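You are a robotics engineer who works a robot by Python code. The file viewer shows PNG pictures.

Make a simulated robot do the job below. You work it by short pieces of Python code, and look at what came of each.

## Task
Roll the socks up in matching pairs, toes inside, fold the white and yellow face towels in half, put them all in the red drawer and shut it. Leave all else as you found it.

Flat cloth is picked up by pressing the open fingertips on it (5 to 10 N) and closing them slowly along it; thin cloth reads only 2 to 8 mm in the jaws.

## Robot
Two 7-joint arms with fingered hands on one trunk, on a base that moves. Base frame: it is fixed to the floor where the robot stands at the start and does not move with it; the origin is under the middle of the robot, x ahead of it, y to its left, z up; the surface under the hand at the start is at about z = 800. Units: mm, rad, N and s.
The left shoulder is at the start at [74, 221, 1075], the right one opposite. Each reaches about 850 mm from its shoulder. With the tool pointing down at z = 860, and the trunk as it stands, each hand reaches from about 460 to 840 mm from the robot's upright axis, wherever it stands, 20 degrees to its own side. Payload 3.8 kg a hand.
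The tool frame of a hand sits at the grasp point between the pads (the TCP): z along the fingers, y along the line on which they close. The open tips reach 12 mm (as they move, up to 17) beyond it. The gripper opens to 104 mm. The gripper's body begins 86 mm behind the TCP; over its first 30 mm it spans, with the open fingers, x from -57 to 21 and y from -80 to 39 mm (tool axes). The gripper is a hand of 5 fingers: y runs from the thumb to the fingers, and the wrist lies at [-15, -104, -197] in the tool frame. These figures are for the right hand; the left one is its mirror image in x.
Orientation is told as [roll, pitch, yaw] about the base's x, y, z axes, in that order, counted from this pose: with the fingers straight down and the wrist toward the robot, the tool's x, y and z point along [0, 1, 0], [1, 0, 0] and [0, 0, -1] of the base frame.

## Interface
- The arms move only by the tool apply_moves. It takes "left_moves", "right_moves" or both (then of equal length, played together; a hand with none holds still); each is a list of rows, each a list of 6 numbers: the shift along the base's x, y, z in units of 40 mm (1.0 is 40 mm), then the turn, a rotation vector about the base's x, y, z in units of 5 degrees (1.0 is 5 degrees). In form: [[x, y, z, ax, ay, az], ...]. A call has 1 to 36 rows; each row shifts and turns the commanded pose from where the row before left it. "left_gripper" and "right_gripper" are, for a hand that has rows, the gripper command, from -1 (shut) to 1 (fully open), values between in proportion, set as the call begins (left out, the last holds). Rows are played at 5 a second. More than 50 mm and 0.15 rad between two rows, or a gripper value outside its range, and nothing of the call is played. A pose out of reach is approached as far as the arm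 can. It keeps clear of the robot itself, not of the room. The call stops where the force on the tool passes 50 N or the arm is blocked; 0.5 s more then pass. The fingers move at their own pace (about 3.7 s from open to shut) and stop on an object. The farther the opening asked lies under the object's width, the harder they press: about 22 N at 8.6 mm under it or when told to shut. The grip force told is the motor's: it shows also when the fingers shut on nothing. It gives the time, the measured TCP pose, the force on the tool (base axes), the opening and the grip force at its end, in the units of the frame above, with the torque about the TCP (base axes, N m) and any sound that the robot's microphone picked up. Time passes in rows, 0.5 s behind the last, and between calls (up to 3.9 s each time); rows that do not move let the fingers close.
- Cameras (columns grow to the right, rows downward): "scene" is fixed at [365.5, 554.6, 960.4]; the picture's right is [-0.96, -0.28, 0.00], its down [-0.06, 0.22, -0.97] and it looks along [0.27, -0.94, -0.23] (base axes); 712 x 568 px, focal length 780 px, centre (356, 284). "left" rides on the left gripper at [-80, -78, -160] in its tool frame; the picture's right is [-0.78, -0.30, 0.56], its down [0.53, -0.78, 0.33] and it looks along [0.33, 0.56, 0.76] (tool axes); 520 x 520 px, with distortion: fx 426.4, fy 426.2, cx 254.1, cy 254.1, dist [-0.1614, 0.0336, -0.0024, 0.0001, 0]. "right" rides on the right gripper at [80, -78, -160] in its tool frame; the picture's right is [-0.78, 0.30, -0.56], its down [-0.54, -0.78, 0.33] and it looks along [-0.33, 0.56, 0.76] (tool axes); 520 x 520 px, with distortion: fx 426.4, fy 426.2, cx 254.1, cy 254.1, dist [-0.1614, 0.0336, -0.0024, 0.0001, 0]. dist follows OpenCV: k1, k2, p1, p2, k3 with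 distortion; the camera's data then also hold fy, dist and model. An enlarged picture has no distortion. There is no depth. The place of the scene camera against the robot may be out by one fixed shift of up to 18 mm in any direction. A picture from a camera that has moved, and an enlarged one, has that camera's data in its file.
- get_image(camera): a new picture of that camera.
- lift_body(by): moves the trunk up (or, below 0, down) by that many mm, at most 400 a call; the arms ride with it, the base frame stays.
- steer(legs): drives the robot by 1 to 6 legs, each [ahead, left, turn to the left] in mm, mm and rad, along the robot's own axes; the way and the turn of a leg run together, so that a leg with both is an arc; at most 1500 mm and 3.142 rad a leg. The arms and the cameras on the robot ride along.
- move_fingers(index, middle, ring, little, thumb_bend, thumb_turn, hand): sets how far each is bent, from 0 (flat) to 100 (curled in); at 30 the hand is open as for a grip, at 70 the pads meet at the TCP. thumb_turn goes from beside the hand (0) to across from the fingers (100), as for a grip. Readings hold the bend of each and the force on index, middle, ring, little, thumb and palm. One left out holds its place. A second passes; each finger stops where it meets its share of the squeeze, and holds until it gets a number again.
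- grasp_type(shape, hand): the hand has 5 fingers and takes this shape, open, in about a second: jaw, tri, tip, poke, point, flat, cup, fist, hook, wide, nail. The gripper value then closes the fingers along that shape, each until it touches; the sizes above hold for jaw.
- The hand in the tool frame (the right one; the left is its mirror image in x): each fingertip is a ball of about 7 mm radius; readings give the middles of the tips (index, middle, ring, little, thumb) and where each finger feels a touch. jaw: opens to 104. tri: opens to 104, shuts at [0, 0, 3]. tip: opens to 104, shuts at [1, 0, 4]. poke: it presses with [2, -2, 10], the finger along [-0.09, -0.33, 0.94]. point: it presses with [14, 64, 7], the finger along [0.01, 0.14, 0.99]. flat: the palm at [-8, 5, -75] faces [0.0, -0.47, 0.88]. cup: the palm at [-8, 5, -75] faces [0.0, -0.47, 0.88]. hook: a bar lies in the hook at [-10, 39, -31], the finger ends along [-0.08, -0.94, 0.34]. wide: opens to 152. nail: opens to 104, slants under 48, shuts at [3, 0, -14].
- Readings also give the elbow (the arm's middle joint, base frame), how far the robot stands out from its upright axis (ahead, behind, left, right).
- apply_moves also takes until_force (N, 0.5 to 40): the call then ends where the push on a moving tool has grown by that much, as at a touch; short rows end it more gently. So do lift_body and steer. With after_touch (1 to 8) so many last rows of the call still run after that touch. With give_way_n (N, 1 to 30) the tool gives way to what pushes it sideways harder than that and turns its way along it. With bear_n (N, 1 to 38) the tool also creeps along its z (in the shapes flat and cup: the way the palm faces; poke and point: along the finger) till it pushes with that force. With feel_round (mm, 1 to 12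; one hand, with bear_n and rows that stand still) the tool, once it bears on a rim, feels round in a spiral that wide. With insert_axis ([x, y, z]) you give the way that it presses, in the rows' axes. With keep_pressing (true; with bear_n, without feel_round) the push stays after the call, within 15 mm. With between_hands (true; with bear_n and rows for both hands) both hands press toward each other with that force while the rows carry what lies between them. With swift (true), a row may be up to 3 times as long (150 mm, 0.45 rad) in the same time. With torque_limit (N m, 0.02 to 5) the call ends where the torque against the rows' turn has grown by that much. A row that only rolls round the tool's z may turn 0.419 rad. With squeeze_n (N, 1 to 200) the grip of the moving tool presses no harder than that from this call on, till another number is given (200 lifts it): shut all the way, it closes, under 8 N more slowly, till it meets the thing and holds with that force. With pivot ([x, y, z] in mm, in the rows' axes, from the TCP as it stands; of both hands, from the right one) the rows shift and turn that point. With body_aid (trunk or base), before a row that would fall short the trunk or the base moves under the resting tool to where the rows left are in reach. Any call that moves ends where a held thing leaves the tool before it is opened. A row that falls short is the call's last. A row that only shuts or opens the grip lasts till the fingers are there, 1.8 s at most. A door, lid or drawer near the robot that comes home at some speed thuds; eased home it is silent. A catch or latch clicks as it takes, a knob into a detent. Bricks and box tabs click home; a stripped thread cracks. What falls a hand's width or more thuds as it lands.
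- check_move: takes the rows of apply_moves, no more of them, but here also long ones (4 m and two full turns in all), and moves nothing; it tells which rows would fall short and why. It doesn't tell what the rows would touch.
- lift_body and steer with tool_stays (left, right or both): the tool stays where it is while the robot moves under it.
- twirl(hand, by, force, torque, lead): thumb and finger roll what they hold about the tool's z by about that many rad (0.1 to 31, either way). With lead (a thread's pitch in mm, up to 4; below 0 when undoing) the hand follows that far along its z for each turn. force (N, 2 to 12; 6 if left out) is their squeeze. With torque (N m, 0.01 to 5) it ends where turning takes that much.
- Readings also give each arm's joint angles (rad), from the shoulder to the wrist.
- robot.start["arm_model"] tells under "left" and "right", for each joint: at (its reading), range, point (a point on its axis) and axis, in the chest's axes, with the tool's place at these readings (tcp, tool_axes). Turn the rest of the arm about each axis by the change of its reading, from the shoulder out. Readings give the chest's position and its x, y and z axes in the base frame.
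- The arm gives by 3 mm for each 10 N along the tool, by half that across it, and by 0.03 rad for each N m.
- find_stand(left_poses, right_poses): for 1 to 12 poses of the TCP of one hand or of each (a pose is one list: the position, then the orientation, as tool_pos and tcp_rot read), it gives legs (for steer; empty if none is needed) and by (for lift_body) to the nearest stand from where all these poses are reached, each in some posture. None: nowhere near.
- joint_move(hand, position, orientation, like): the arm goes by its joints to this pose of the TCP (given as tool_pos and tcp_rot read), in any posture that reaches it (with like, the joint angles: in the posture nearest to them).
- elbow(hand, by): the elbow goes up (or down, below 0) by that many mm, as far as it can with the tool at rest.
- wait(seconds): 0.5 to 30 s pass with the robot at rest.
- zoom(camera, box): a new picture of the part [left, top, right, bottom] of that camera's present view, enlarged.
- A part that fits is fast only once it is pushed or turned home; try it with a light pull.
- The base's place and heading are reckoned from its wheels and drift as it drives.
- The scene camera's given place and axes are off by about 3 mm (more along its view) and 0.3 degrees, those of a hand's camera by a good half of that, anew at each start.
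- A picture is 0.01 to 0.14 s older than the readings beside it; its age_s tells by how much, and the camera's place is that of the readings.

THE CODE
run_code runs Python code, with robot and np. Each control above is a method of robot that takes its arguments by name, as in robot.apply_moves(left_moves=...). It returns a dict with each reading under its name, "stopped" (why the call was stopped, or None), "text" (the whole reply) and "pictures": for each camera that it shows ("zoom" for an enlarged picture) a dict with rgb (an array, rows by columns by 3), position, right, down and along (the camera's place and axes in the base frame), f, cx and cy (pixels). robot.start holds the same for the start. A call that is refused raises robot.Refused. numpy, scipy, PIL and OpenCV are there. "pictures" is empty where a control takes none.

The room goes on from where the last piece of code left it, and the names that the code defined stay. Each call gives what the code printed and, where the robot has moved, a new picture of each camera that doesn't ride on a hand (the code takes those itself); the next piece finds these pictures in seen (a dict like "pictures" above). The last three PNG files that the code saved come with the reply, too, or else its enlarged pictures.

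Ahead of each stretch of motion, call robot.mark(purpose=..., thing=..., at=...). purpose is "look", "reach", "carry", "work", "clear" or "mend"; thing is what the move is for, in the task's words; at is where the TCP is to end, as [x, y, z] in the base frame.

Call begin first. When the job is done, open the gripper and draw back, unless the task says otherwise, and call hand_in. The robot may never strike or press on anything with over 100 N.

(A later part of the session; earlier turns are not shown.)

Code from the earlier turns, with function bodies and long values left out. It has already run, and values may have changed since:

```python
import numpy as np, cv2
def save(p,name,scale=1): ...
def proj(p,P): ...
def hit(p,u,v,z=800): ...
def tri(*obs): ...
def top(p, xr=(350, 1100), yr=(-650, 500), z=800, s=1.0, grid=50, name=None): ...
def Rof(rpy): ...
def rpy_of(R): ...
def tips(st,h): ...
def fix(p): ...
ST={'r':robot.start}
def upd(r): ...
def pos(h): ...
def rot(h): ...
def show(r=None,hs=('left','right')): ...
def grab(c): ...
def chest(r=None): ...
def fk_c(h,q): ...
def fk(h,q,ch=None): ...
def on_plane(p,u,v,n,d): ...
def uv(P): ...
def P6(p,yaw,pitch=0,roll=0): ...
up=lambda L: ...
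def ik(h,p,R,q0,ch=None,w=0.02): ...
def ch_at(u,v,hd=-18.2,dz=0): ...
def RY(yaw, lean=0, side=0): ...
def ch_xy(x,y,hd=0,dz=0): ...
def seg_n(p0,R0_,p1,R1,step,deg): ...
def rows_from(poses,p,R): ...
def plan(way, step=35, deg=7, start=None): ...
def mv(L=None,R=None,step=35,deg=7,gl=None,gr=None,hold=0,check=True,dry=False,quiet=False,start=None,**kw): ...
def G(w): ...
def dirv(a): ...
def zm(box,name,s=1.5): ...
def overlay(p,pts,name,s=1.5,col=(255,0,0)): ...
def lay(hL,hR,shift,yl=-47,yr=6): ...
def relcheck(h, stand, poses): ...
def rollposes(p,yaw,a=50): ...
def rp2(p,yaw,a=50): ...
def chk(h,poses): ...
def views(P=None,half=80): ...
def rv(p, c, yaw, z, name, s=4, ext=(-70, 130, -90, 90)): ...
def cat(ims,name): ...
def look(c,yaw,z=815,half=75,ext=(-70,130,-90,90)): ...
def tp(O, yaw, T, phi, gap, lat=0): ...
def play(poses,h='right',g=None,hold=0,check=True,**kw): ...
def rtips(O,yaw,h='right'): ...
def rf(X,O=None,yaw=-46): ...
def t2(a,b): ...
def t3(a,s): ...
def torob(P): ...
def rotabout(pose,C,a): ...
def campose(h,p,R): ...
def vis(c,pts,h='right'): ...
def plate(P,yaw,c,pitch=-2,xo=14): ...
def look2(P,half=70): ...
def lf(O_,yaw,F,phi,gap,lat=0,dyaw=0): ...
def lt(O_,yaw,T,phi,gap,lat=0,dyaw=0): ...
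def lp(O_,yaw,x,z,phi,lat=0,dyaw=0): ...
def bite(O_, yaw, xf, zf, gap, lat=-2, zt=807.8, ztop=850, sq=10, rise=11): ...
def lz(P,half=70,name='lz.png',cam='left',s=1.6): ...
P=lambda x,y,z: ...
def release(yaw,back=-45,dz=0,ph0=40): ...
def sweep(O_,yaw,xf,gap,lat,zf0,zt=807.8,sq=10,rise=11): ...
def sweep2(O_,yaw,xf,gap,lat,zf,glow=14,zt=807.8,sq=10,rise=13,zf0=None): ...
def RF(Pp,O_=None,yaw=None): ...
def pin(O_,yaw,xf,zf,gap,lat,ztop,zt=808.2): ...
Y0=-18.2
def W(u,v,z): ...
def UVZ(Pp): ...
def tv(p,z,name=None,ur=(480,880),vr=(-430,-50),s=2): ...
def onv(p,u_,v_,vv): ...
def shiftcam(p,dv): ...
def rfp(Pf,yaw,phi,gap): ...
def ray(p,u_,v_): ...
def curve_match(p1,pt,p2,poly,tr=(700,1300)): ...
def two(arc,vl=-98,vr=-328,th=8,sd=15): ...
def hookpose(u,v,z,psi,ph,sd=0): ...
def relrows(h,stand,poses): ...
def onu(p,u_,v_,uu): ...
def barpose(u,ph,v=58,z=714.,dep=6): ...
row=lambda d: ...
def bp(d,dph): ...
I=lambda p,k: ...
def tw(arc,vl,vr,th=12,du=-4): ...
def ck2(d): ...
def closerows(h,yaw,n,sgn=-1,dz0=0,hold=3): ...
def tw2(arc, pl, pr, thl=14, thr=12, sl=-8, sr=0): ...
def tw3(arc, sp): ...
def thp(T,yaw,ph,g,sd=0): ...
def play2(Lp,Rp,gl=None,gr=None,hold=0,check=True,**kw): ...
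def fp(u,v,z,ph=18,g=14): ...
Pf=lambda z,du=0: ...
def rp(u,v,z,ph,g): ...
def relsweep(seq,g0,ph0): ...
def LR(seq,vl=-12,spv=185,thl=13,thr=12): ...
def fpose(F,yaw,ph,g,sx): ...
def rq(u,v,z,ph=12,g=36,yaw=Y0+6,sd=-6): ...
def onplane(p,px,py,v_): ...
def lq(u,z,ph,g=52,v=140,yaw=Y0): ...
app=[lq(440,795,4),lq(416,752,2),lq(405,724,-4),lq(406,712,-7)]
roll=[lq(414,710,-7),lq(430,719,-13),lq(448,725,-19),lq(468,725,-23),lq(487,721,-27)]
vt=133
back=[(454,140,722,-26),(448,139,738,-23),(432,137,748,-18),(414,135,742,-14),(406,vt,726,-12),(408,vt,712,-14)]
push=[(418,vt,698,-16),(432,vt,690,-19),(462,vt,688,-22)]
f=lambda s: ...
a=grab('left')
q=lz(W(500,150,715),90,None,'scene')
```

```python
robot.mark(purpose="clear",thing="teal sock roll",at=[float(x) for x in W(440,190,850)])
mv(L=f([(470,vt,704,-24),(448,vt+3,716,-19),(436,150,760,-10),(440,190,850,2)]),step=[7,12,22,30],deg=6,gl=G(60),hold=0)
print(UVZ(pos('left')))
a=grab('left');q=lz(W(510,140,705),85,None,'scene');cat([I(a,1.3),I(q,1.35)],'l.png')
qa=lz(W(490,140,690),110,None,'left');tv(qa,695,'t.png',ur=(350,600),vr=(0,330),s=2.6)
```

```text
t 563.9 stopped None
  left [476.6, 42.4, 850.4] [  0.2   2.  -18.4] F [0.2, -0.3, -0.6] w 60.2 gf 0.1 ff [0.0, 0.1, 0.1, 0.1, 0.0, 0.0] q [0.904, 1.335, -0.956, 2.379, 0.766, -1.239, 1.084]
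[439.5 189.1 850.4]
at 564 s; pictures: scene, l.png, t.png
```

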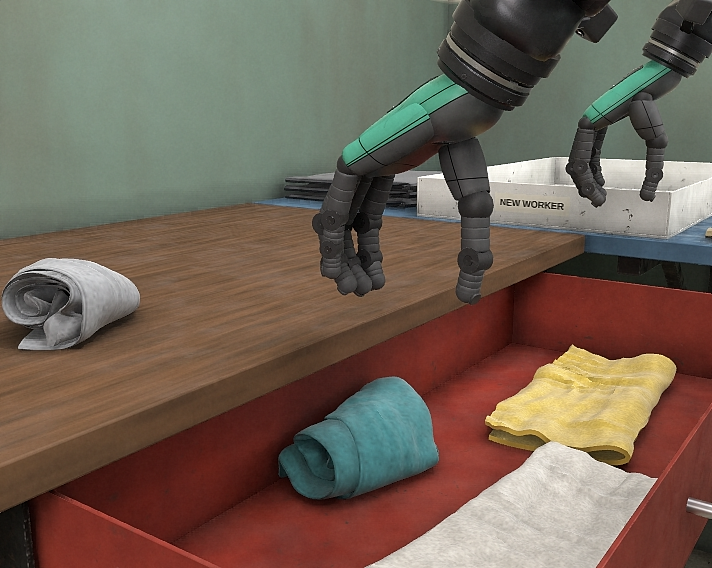

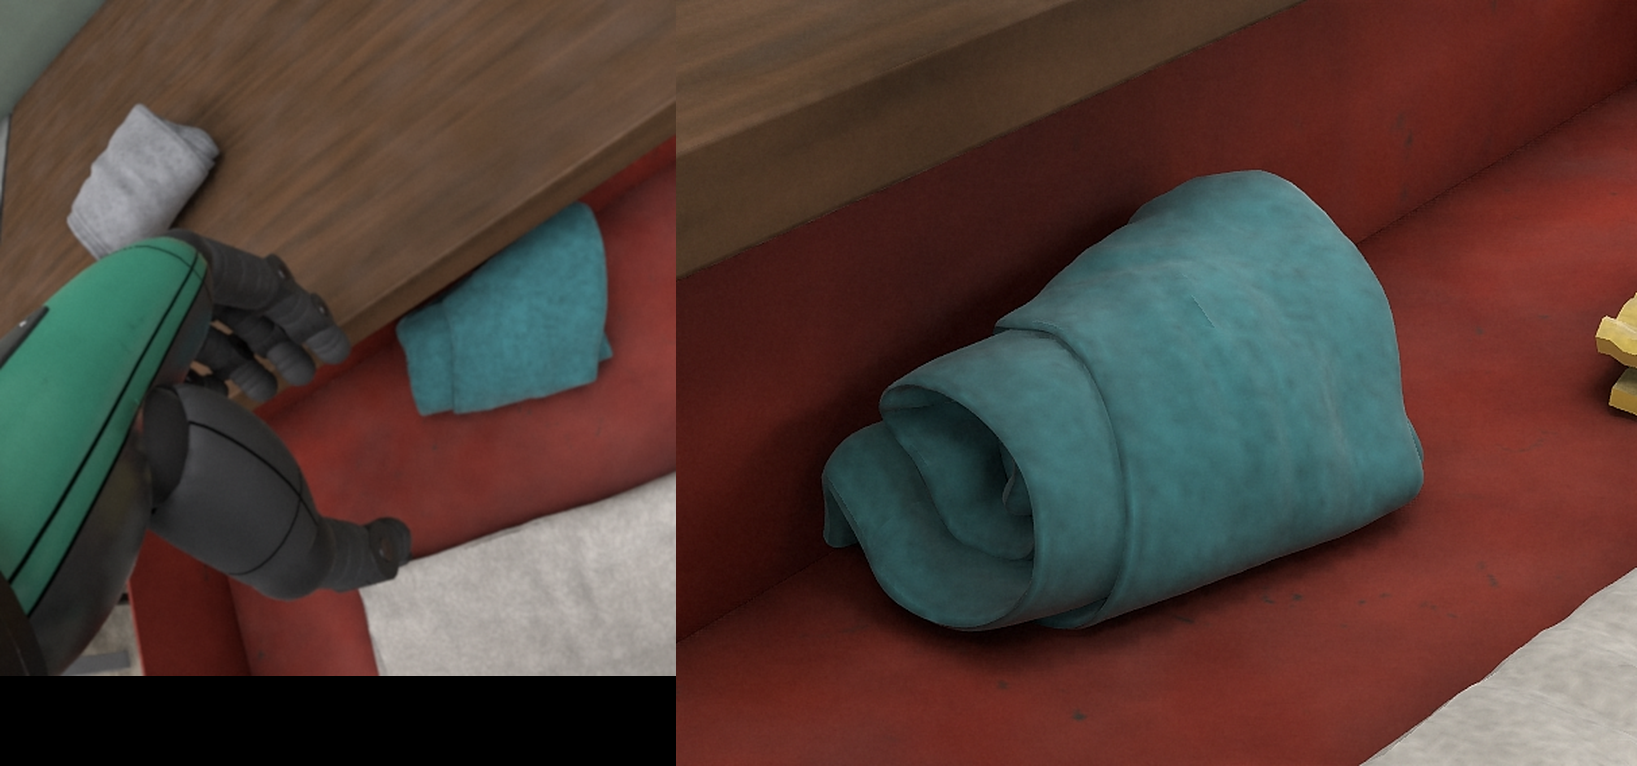

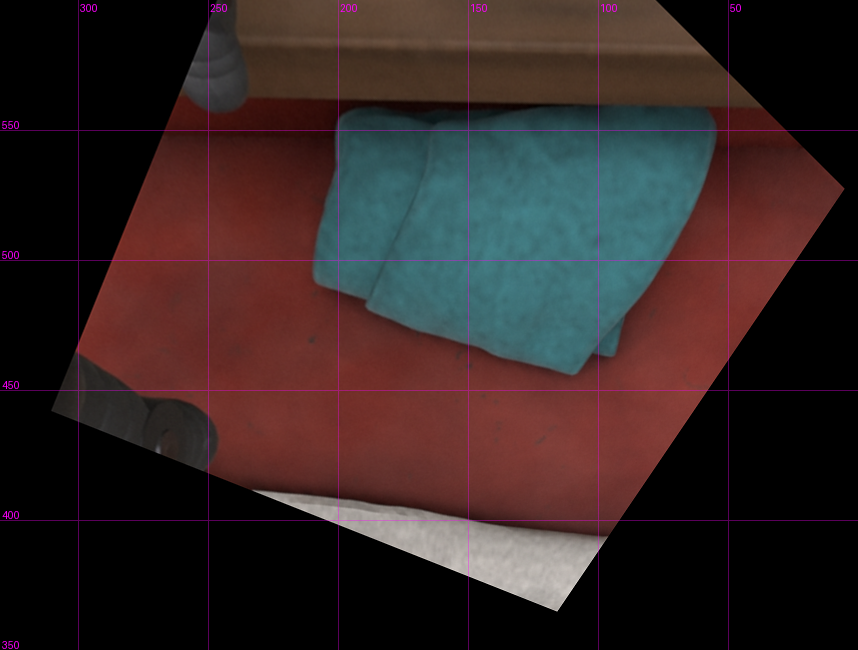

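```python
robot.mark(purpose="reach",thing="grey sock roll",at=[float(x) for x in W(690,282,818)])
mv(L=[(W(500,220,900),RY(Y0+8,2)),(W(600,255,922),RY(Y0+18,-2)),(W(660,272,918),RY(Y0+24,-3))],step=36,gl=1.0)
a=grab('left');q=lz(W(690,280,830),85,None,'scene');cat([I(a,1.3),I(q,1.3)],'l.png')
tv(a,828,'t.png',ur=(580,800),vr=(170,410),s=3)
print(UVZ(a['position']))
```

```text
t 566.3 stopped None
  left [712.6, 52.8, 917.5] [ 0.2 -2.9  5.8] F [0.0, -0.4, -0.5] w 98.0 gf 0.0 ff [0.1, 0.0, 0.0, 0.1, 0.1, 0.1] q [1.276, 0.84, -0.951, 1.524, 0.675, -1.401, 0.955]
[ 616.2  164.  1072.8]
at 566 s; pictures: scene, l.png, t.png
```

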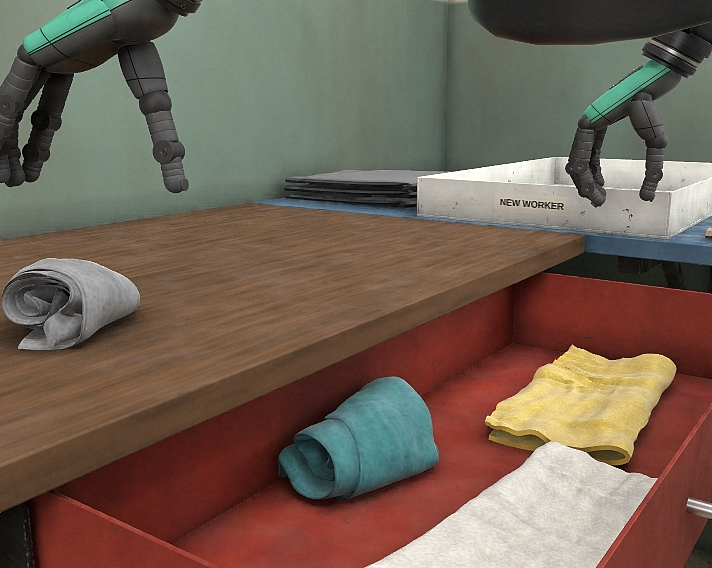

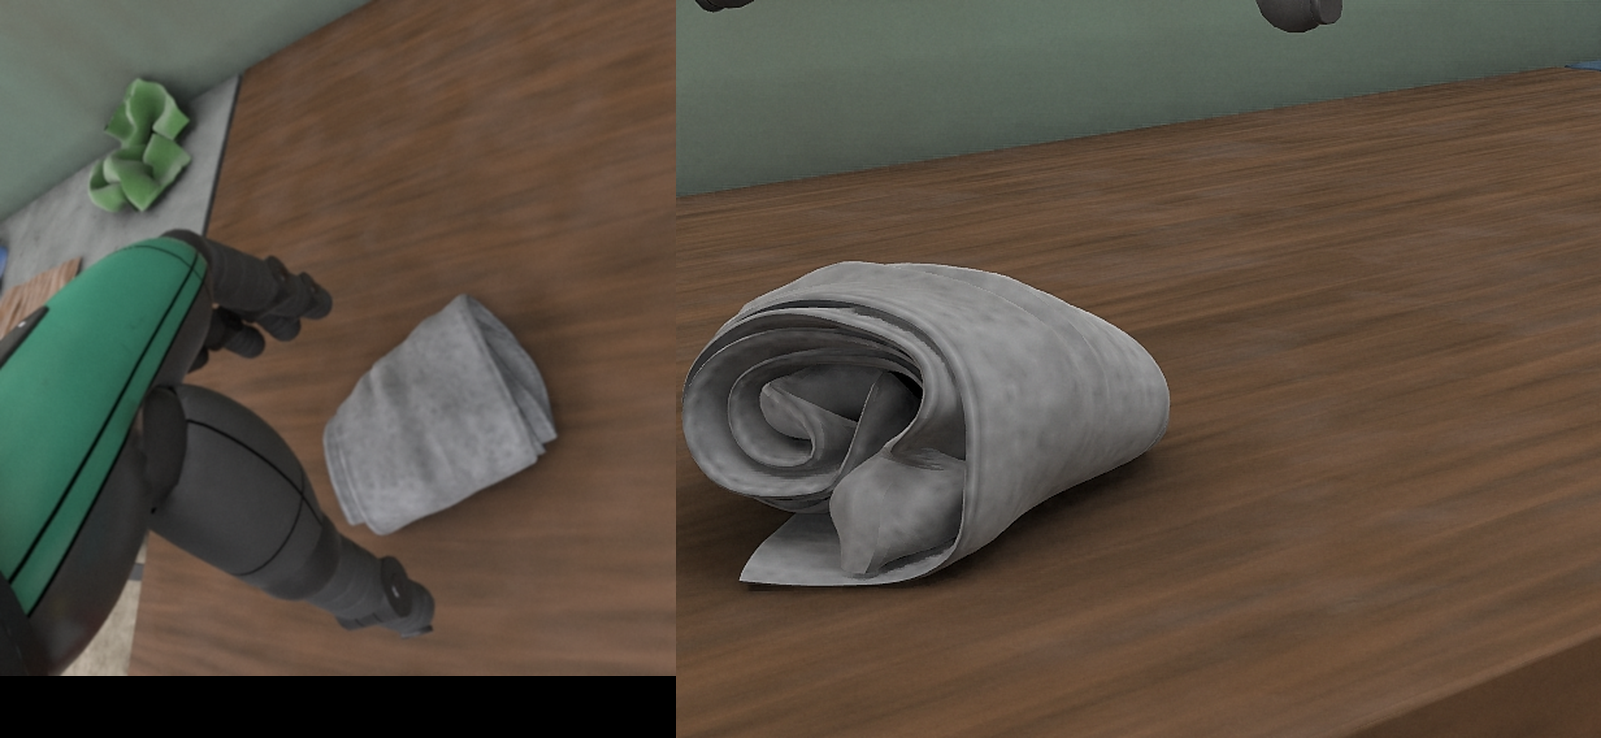

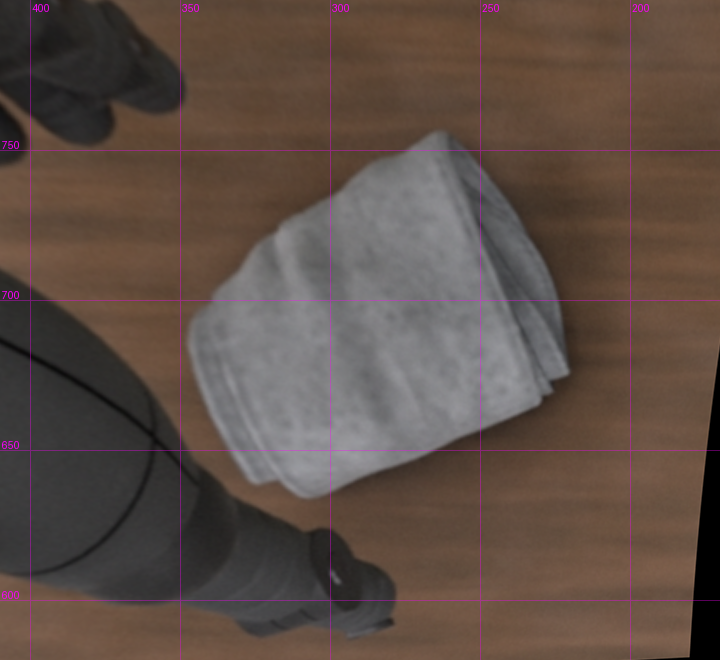

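```python
YG=Y0+30
mv(L=[(W(686,278,895),RY(Y0+28,-2)),(W(694,279,866),RY(YG,-2)),(W(694,279,816),RY(YG,-2))],step=[20,20,13],gl=1.0,quiet=True)
print([UVZ(t) for t in tips(ST['r'],'left')])
r=upd(robot.move_fingers(index=53,middle=53,ring=53,little=53,thumb_bend=53,hand='left'));show(r,['left'])
print(r['left_bend'],[UVZ(t) for t in tips(ST['r'],'left')])
a=grab('left');q=lz(W(690,280,830),85,None,'scene');cat([I(a,1.3),I(q,1.3)],'l.png')
```

```text
[array([747.8, 303.4, 815.5]), array([739.8, 318.2, 813.8]), array([731.3, 333.5, 818.7]), array([720. , 344.3, 836.4]), array([642. , 249.1, 813.5])]
t 570.1 stopped None
  left [746.7, 48.4, 817.1] [-0.3 -2.  12. ] F [0.0, -0.5, -0.3] w 63.7 gf 0.0 ff [0.0, 0.0, 0.0, 0.0, 0.0, 0.0] q [1.192, 0.679, -0.993, 1.23, 0.534, -1.23, 1.042]
[42.0, 47.0, 45.0, 41.0, 42.0, 97.0] [array([734.1, 295.6, 812.2]), array([720.1, 306.2, 813.8]), array([714.4, 322.7, 814.1]), array([709.9, 341.5, 830.9]), array([664.6, 257.5, 811.7])]
at 570 s; pictures: scene, l.png
```

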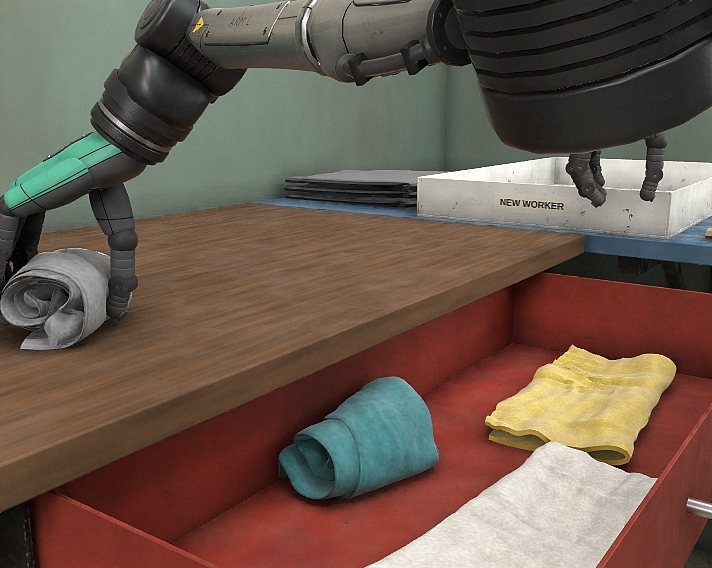

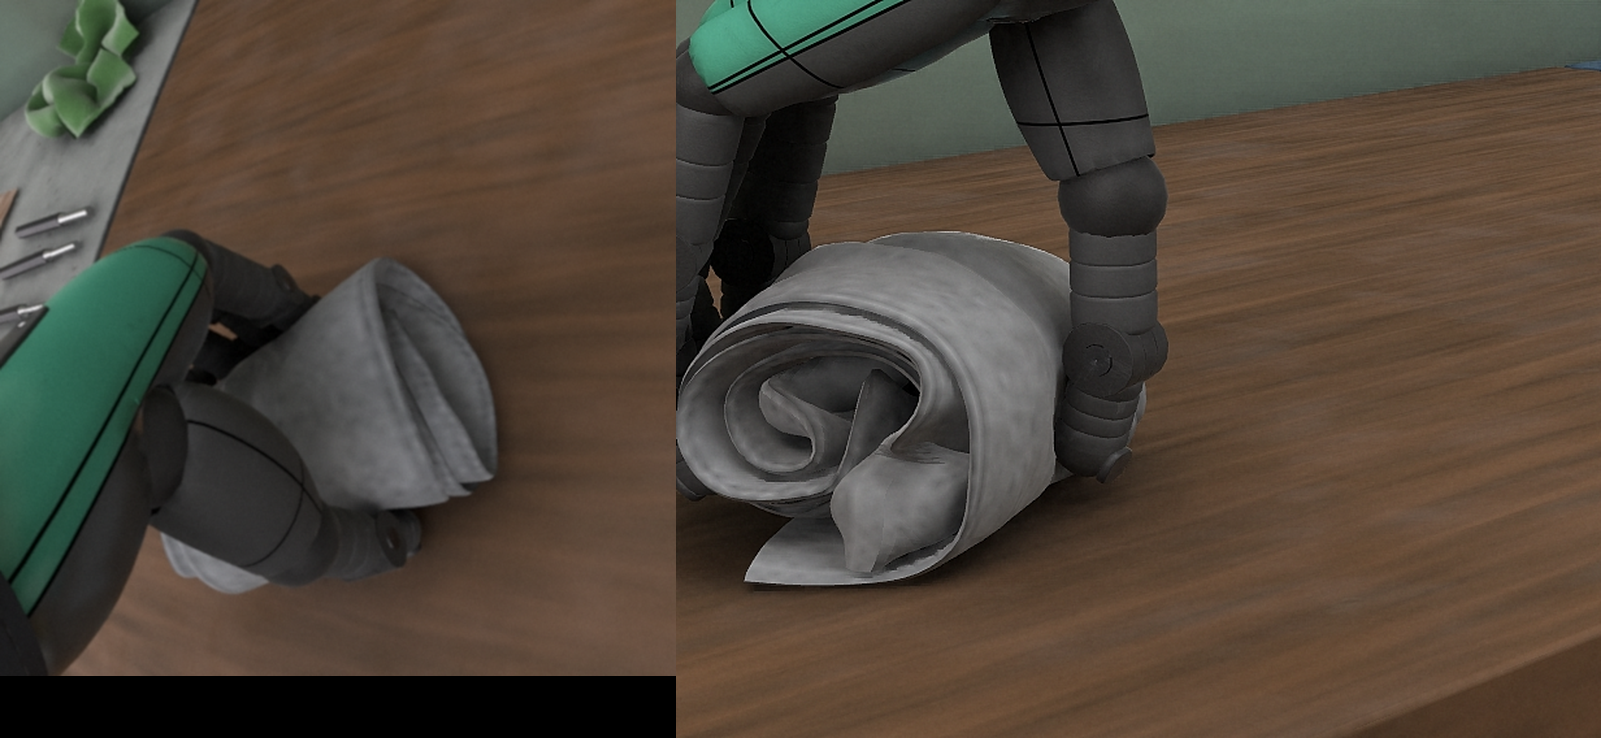

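```python
r=upd(robot.wait(seconds=1));show(r,['left'])
print(r['left_bend'],r.get('left_touch'),[UVZ(t) for t in tips(ST['r'],'left')])
a=grab('left');q=lz(W(690,280,830),85,None,'scene');cat([I(a,1.3),I(q,1.3)],'l.png')
```

```text
t 572.9 stopped None
  left [746.7, 48.5, 817.1] [-0.3 -2.  12. ] F [0.1, -0.5, -0.2] w 55.4 gf 0.1 ff [0.0, 0.0, 0.0, 0.0, 0.0, 0.0] q [1.192, 0.679, -0.993, 1.23, 0.534, -1.23, 1.04]
[44.0, 53.0, 53.0, 47.0, 54.0, 98.0] None [array([731.3, 294. , 812.5]), array([714.4, 303.9, 813.8]), array([705.7, 318.6, 817.6]), array([704.7, 335.7, 828.9]), array([669.6, 259.7, 812.4])]
at 573 s; pictures: scene, l.png
```

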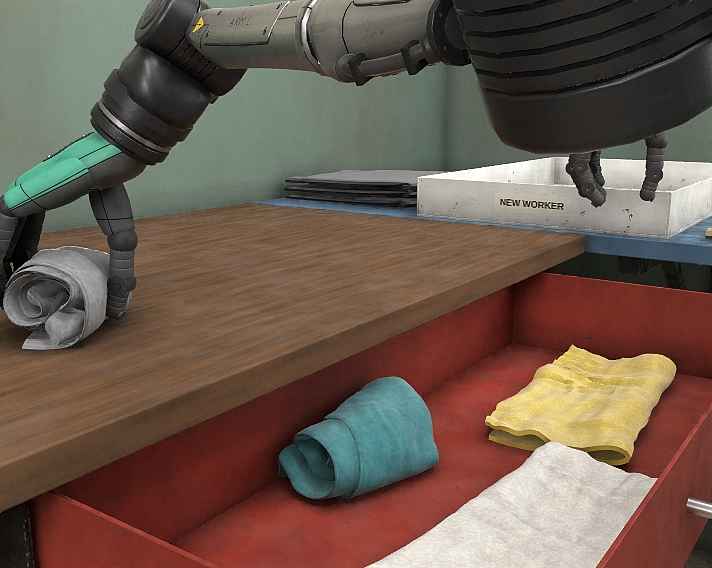

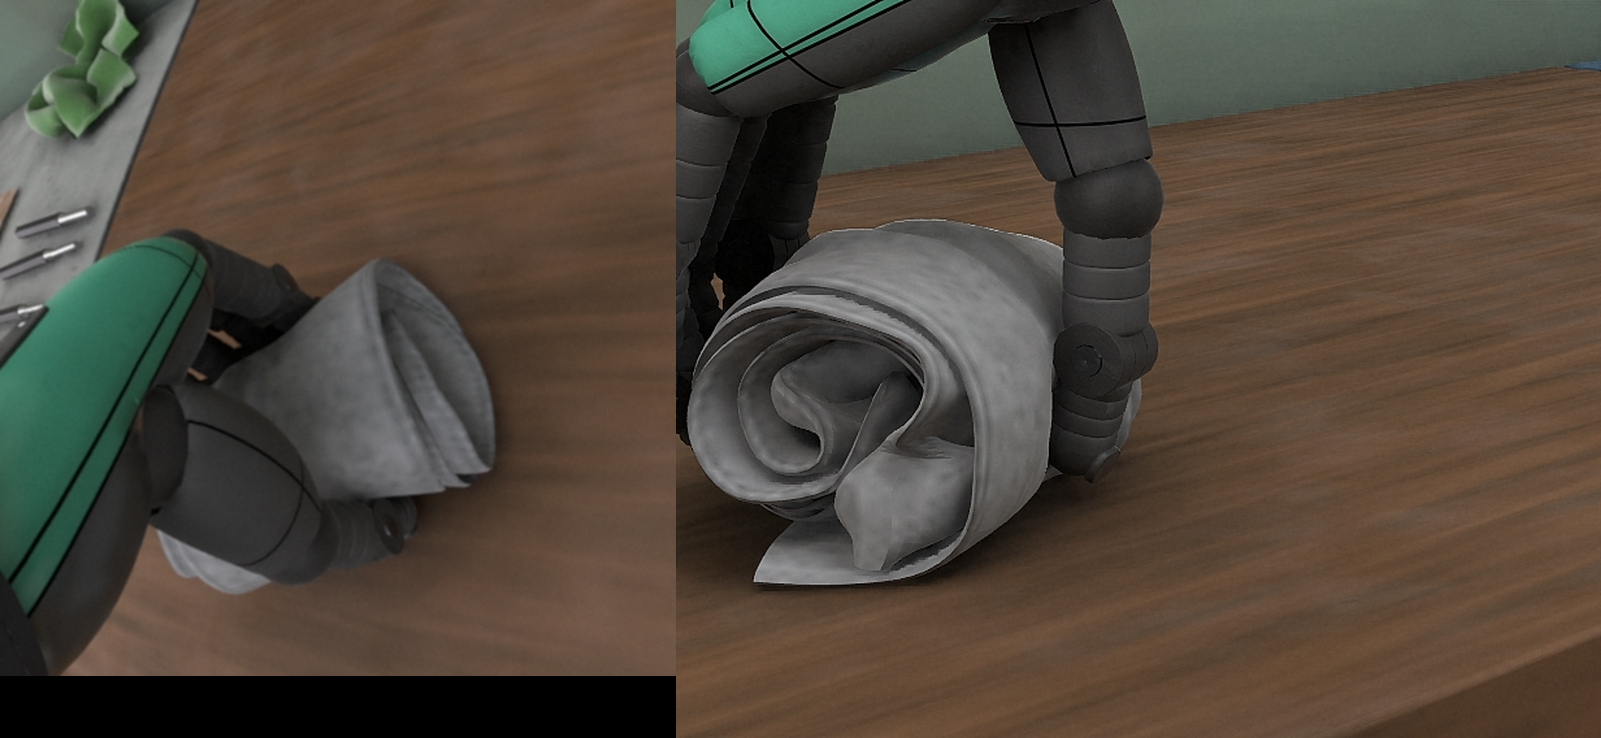

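```python
r=upd(robot.move_fingers(index=55,middle=55,ring=55,little=54,thumb_bend=56,hand='left'));print(r['left_bend'],r['left_gripper_width'])
robot.mark(purpose="carry",thing="grey sock roll",at=[float(x) for x in W(450,322,688)])
p0=UVZ(pos('left'))
mv(L=[(W(p0[0],p0[1],830),RY(YG,-2)),(W(p0[0]-10,p0[1]+2,862),RY(YG-2,-2)),(W(p0[0]-35,p0[1]+6,885),RY(YG-6,-2))],step=[5,11,16],hold=1)
print(ST['r']['left_bend'])
a=grab('left');q=lz(pos('left'),85,None,'scene');cat([I(a,1.3),I(q,1.3)],'l.png')
```

```text
[47.0, 55.0, 55.0, 53.0, 57.0, 98.0] 47.2
t 578.1 stopped stopped in row 10 (left hand): the held thing left the tool; the commanded pose is now the measured one
  left [720.8, 62.3, 879.5] [ 0.2 -1.9  6.5] F [0.2, -0.6, -0.5] w 46.2 gf 0.1 ff [0.0, 0.1, 0.1, 0.0, 0.1, 0.0] q [1.232, 0.833, -0.965, 1.464, 0.661, -1.33, 0.956]
[48.0, 55.0, 55.0, 54.0, 57.0, 98.0]
at 579 s; pictures: scene, l.png
```

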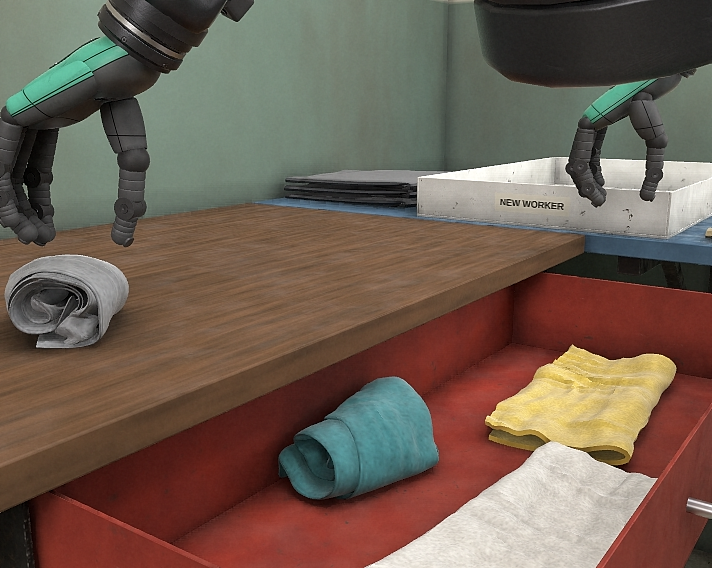

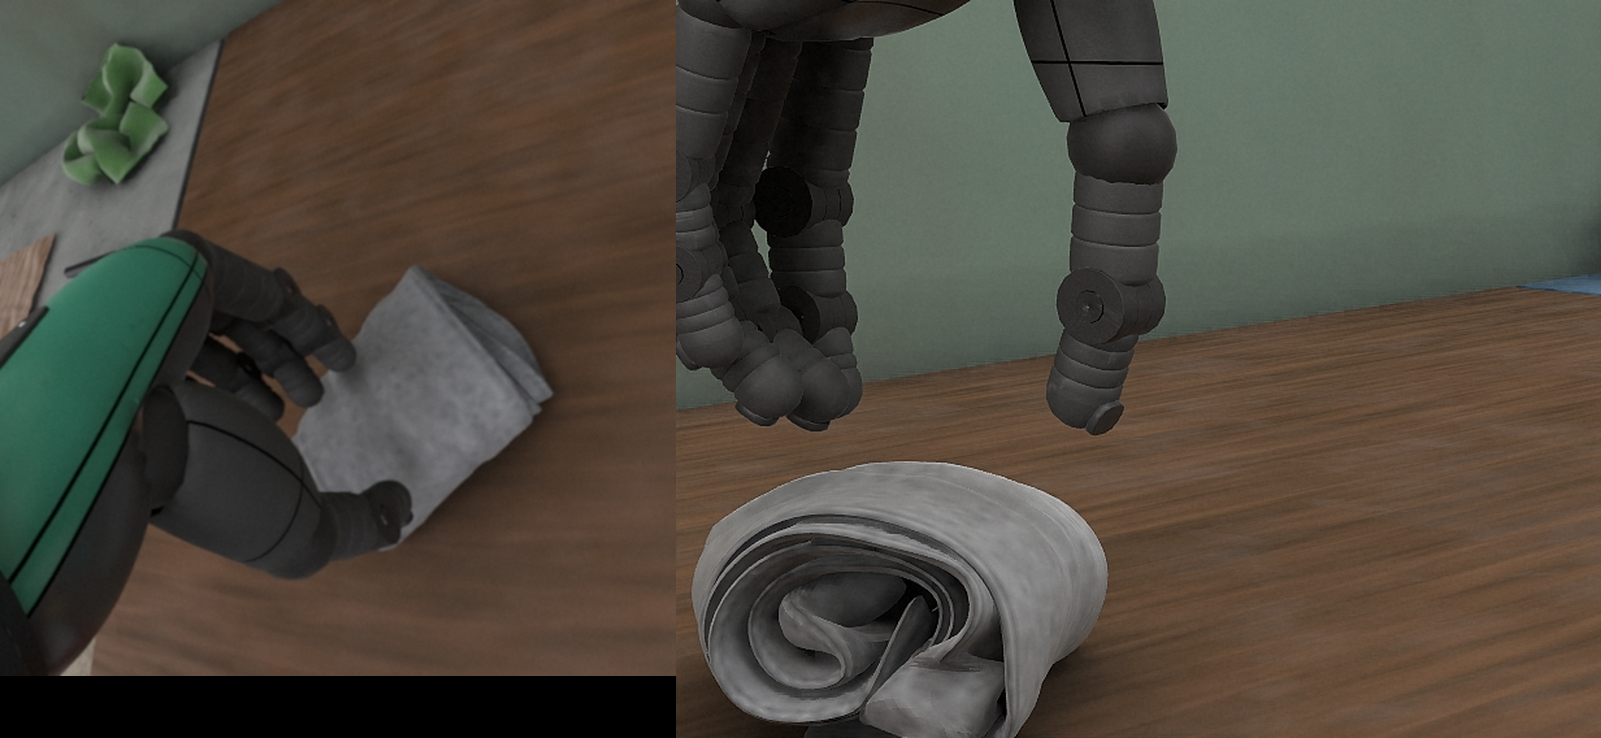

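```python
a=grab('left');tv(a,828,'t.png',ur=(580,800),vr=(170,410),s=3);print(UVZ(a['position']),UVZ(pos('left')))
q=lz(W(690,290,828),75,'z.png','scene',1.3)
for px,v_ in [((30,560),330),((330,640),325),((240,430),300)]: pass
```

```text
[ 625.9  176.3 1035.8] [665.3 284.3 879.5]
at 579 s; pictures: t.png, z.png
```

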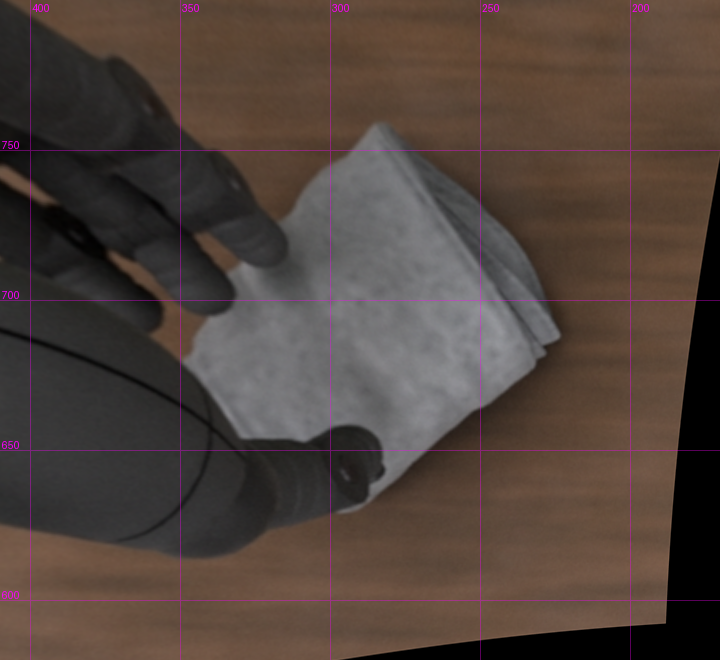

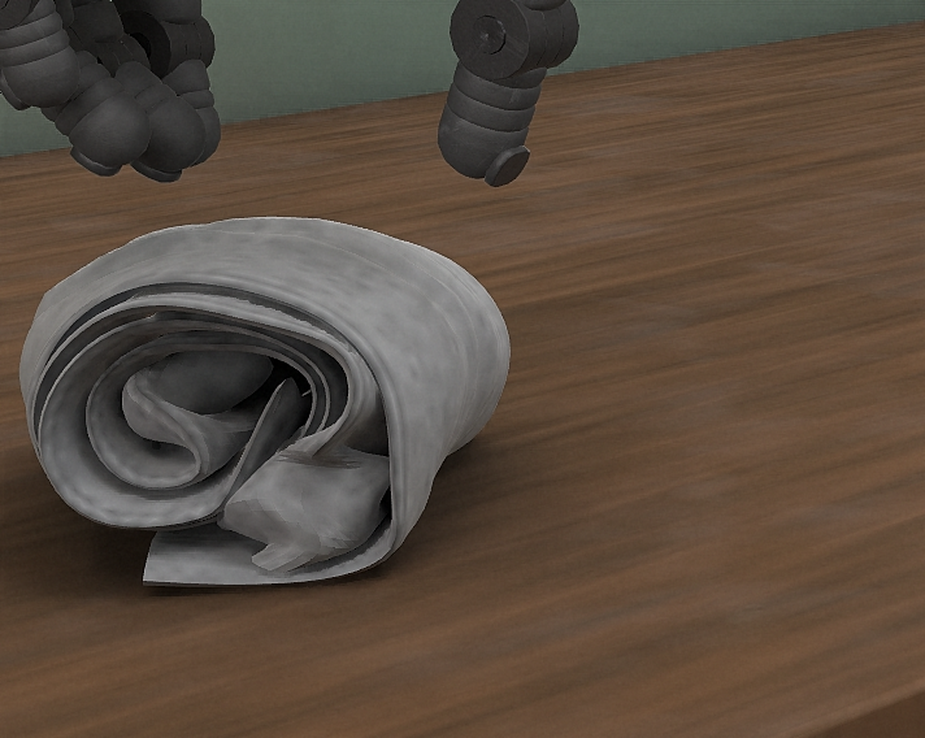

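```python
YG=Y0+43
robot.mark(purpose="mend",thing="grey sock roll",at=[float(x) for x in W(692,282,815)])
mv(L=[(W(692,282,878),RY(YG,-2)),(W(692,282,862),RY(YG,-2)),(W(692,282,815),RY(YG,-2))],step=[4.5,6,12],gl=1.0,quiet=True)
print(ST['r']['left_gripper_width'],[UVZ(t) for t in tips(ST['r'],'left')])
a=grab('left');q=lz(W(690,280,830),85,None,'scene');cat([I(a,1.3),I(q,1.3)],'z.png')
p0=pos('left');dY=dirv(YG);dY=np.array([dY[0],dY[1],0])
ps=[(p0+dY*0.5*k+[0,0,-0.15*k],RY(YG,-2+0.15*k)) for k in range(1,9)]
play(ps,h='left',g=50,hold=3,squeeze_n=10)
print([UVZ(t) for t in tips(ST['r'],'left')])
a=grab('left');q=lz(W(690,280,830),85,None,'scene');cat([I(a,1.3),I(q,1.3)],'l.png')
```

```text
99.4 [array([738.2, 316.9, 813.6]), array([728. , 330. , 812.9]), array([716.3, 342.1, 815.5]), array([702.4, 351.4, 834.9]), array([648. , 241.2, 811.5])]
t 586.3 stopped None
  left [749.2, 53.4, 813.4] [ 0.2 -1.  24.8] F [-0.1, -0.8, 0.7] w 34.6 gf 0.4 ff [0.1, 0.0, 0.0, 0.1, 0.0, 0.0] q [1.229, 0.6, -0.998, 1.136, 0.468, -1.361, 1.211]
[array([714.9, 294.9, 811. ]), array([702.7, 306.5, 810. ]), array([688.1, 316.2, 814.4]), array([678.6, 327.6, 826.1]), array([674.4, 265.4, 811.6])]
at 586 s; pictures: scene, z.png, l.png
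```

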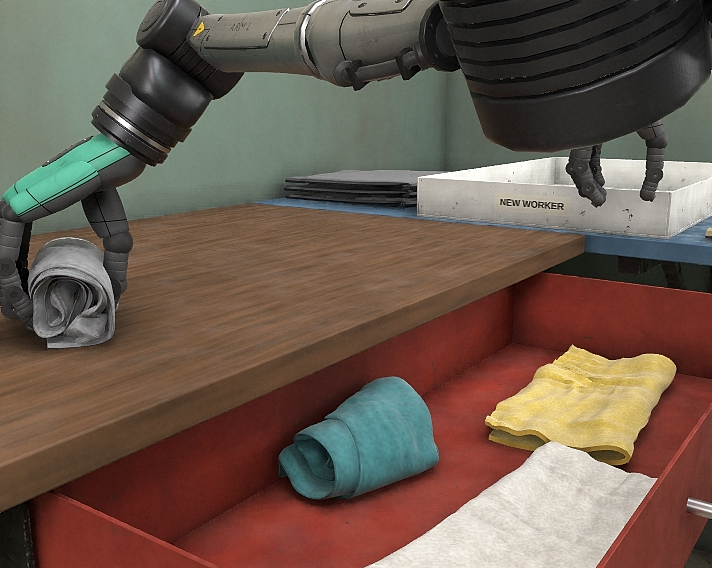

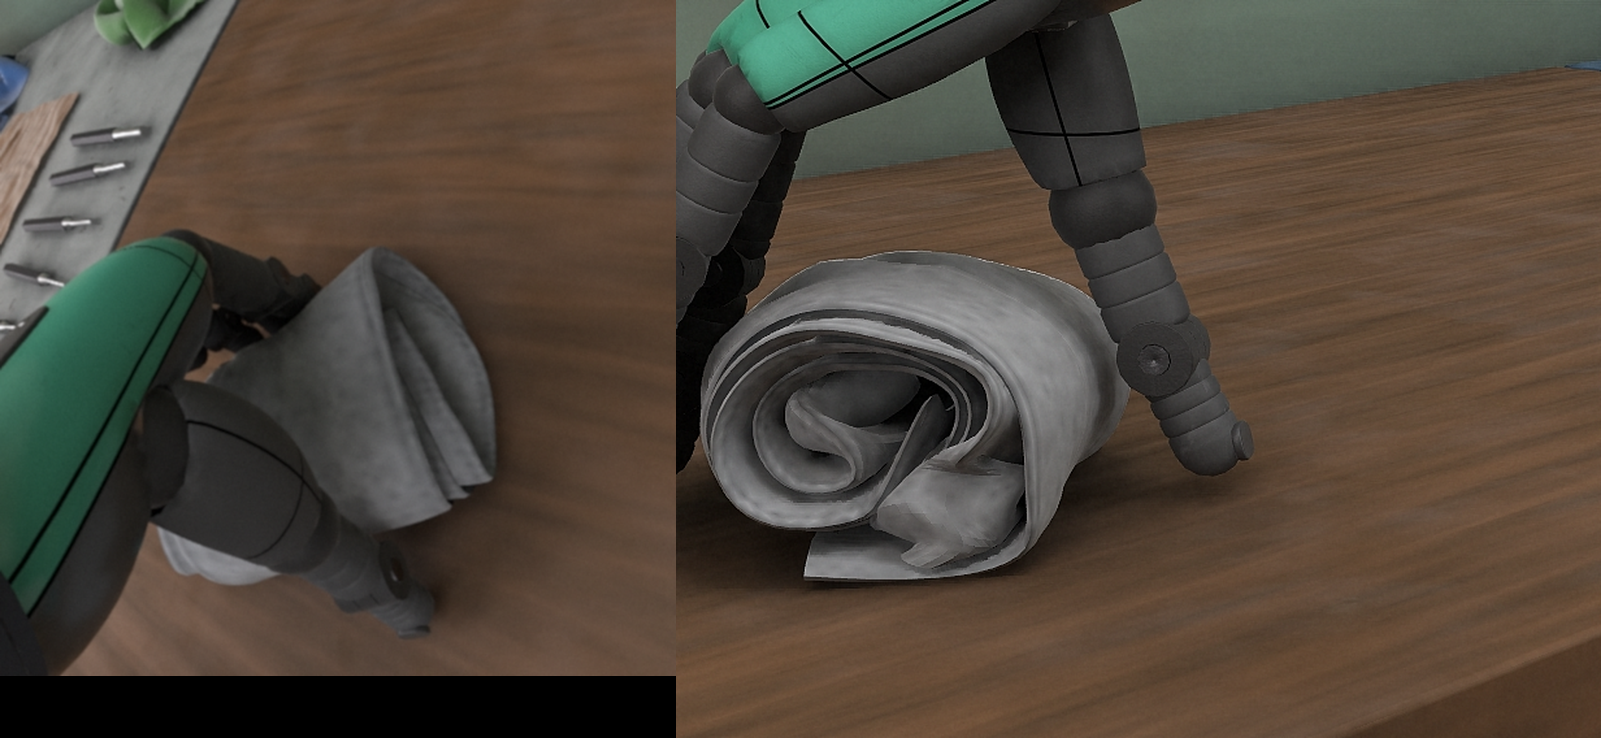

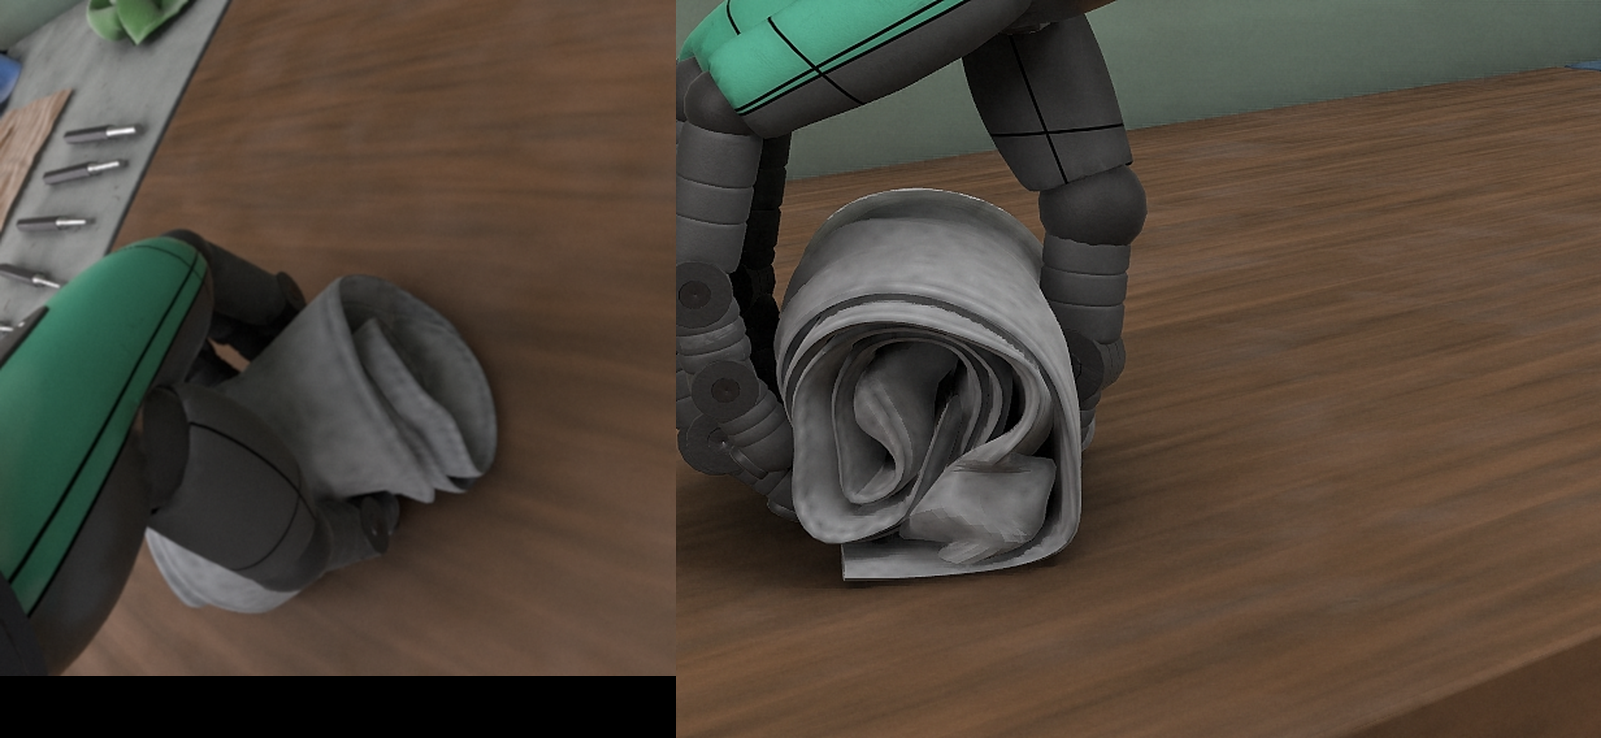

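```python
robot.mark(purpose="carry",thing="grey sock roll",at=[float(x) for x in W(445,322,688)])
p0=UVZ(pos('left'))
mv(L=[(W(p0[0],p0[1],816),RY(YG,-1)),(W(p0[0],p0[1],830),RY(YG,-1)),(W(p0[0]-8,p0[1]+2,862),RY(YG-3,-2)),(W(p0[0]-35,p0[1]+6,885),RY(YG-9,-2))],step=[1,5,11,16],hold=1,gl=G(42))
print(ST['r']['left_bend'])
a=grab('left');q=lz(pos('left'),85,None,'scene');cat([I(a,1.3),I(q,1.3)],'l.png')
```

```text
t 589.3 stopped None
  left [717.1, 69.8, 885.5] [-0.1 -2.3 15.9] F [-0.1, -0.4, -0.2] w 41.6 gf 0.0 ff [0.0, 0.0, 0.0, 0.1, 0.0, 0.0] q [1.23, 0.81, -0.948, 1.477, 0.586, -1.443, 1.101]
[54.0, 54.0, 54.0, 54.0, 53.0, 100.0]
at 590 s; pictures: scene, l.png
```

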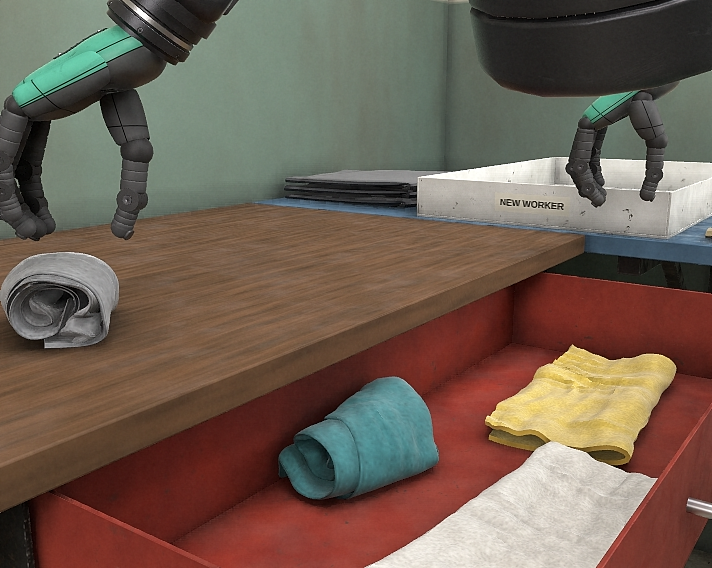

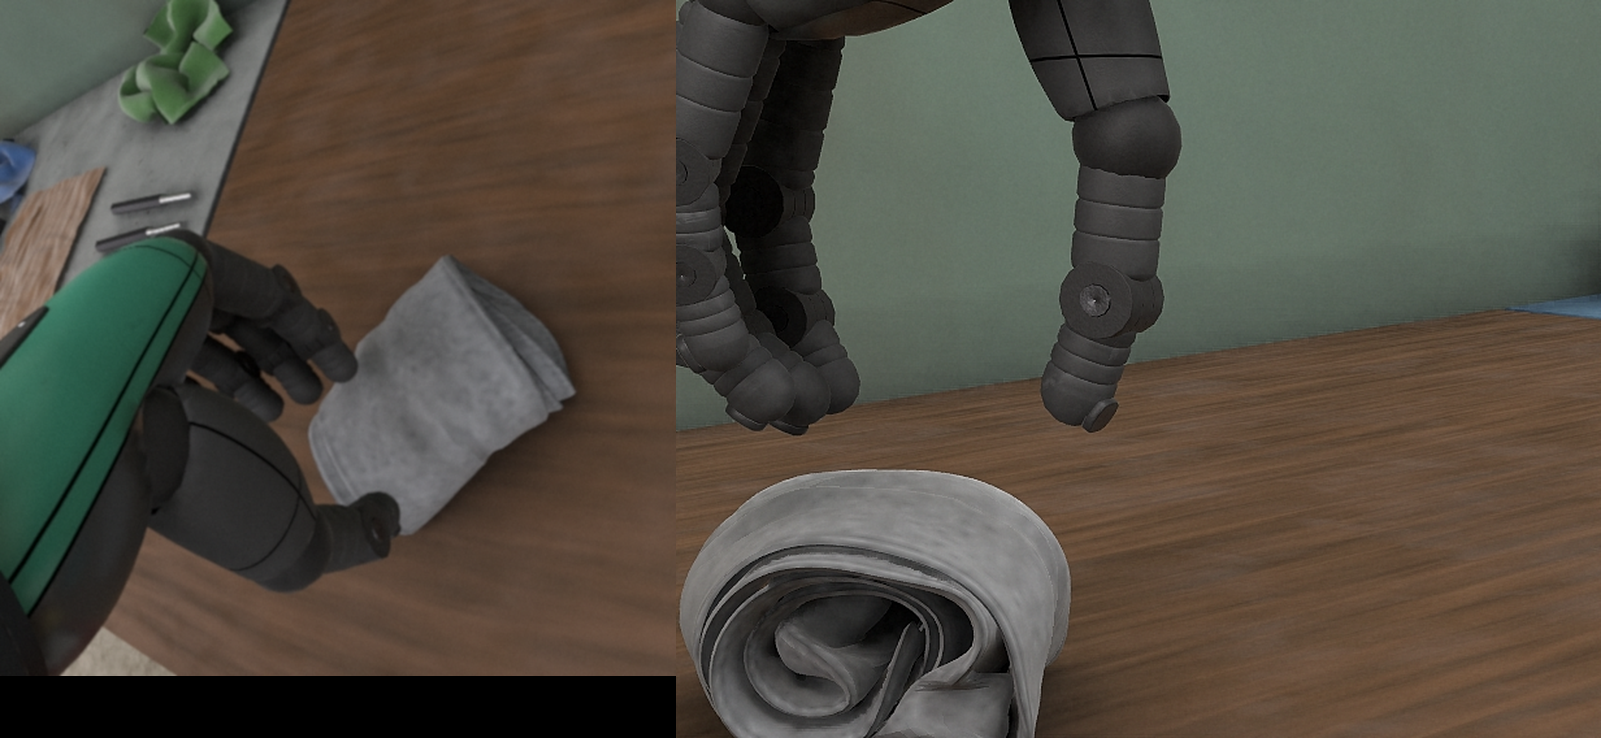

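```python
a=grab('left');tv(a,828,'t.png',ur=(580,800),vr=(170,410),s=3);print(UVZ(a['position']),UVZ(pos('left')))
q=lz(W(690,290,828),75,'z.png','scene',1.3)
```

```text
[ 636.9  176.9 1041.6] [659.4 290.3 885.5]
at 590 s; pictures: t.png, z.png
```

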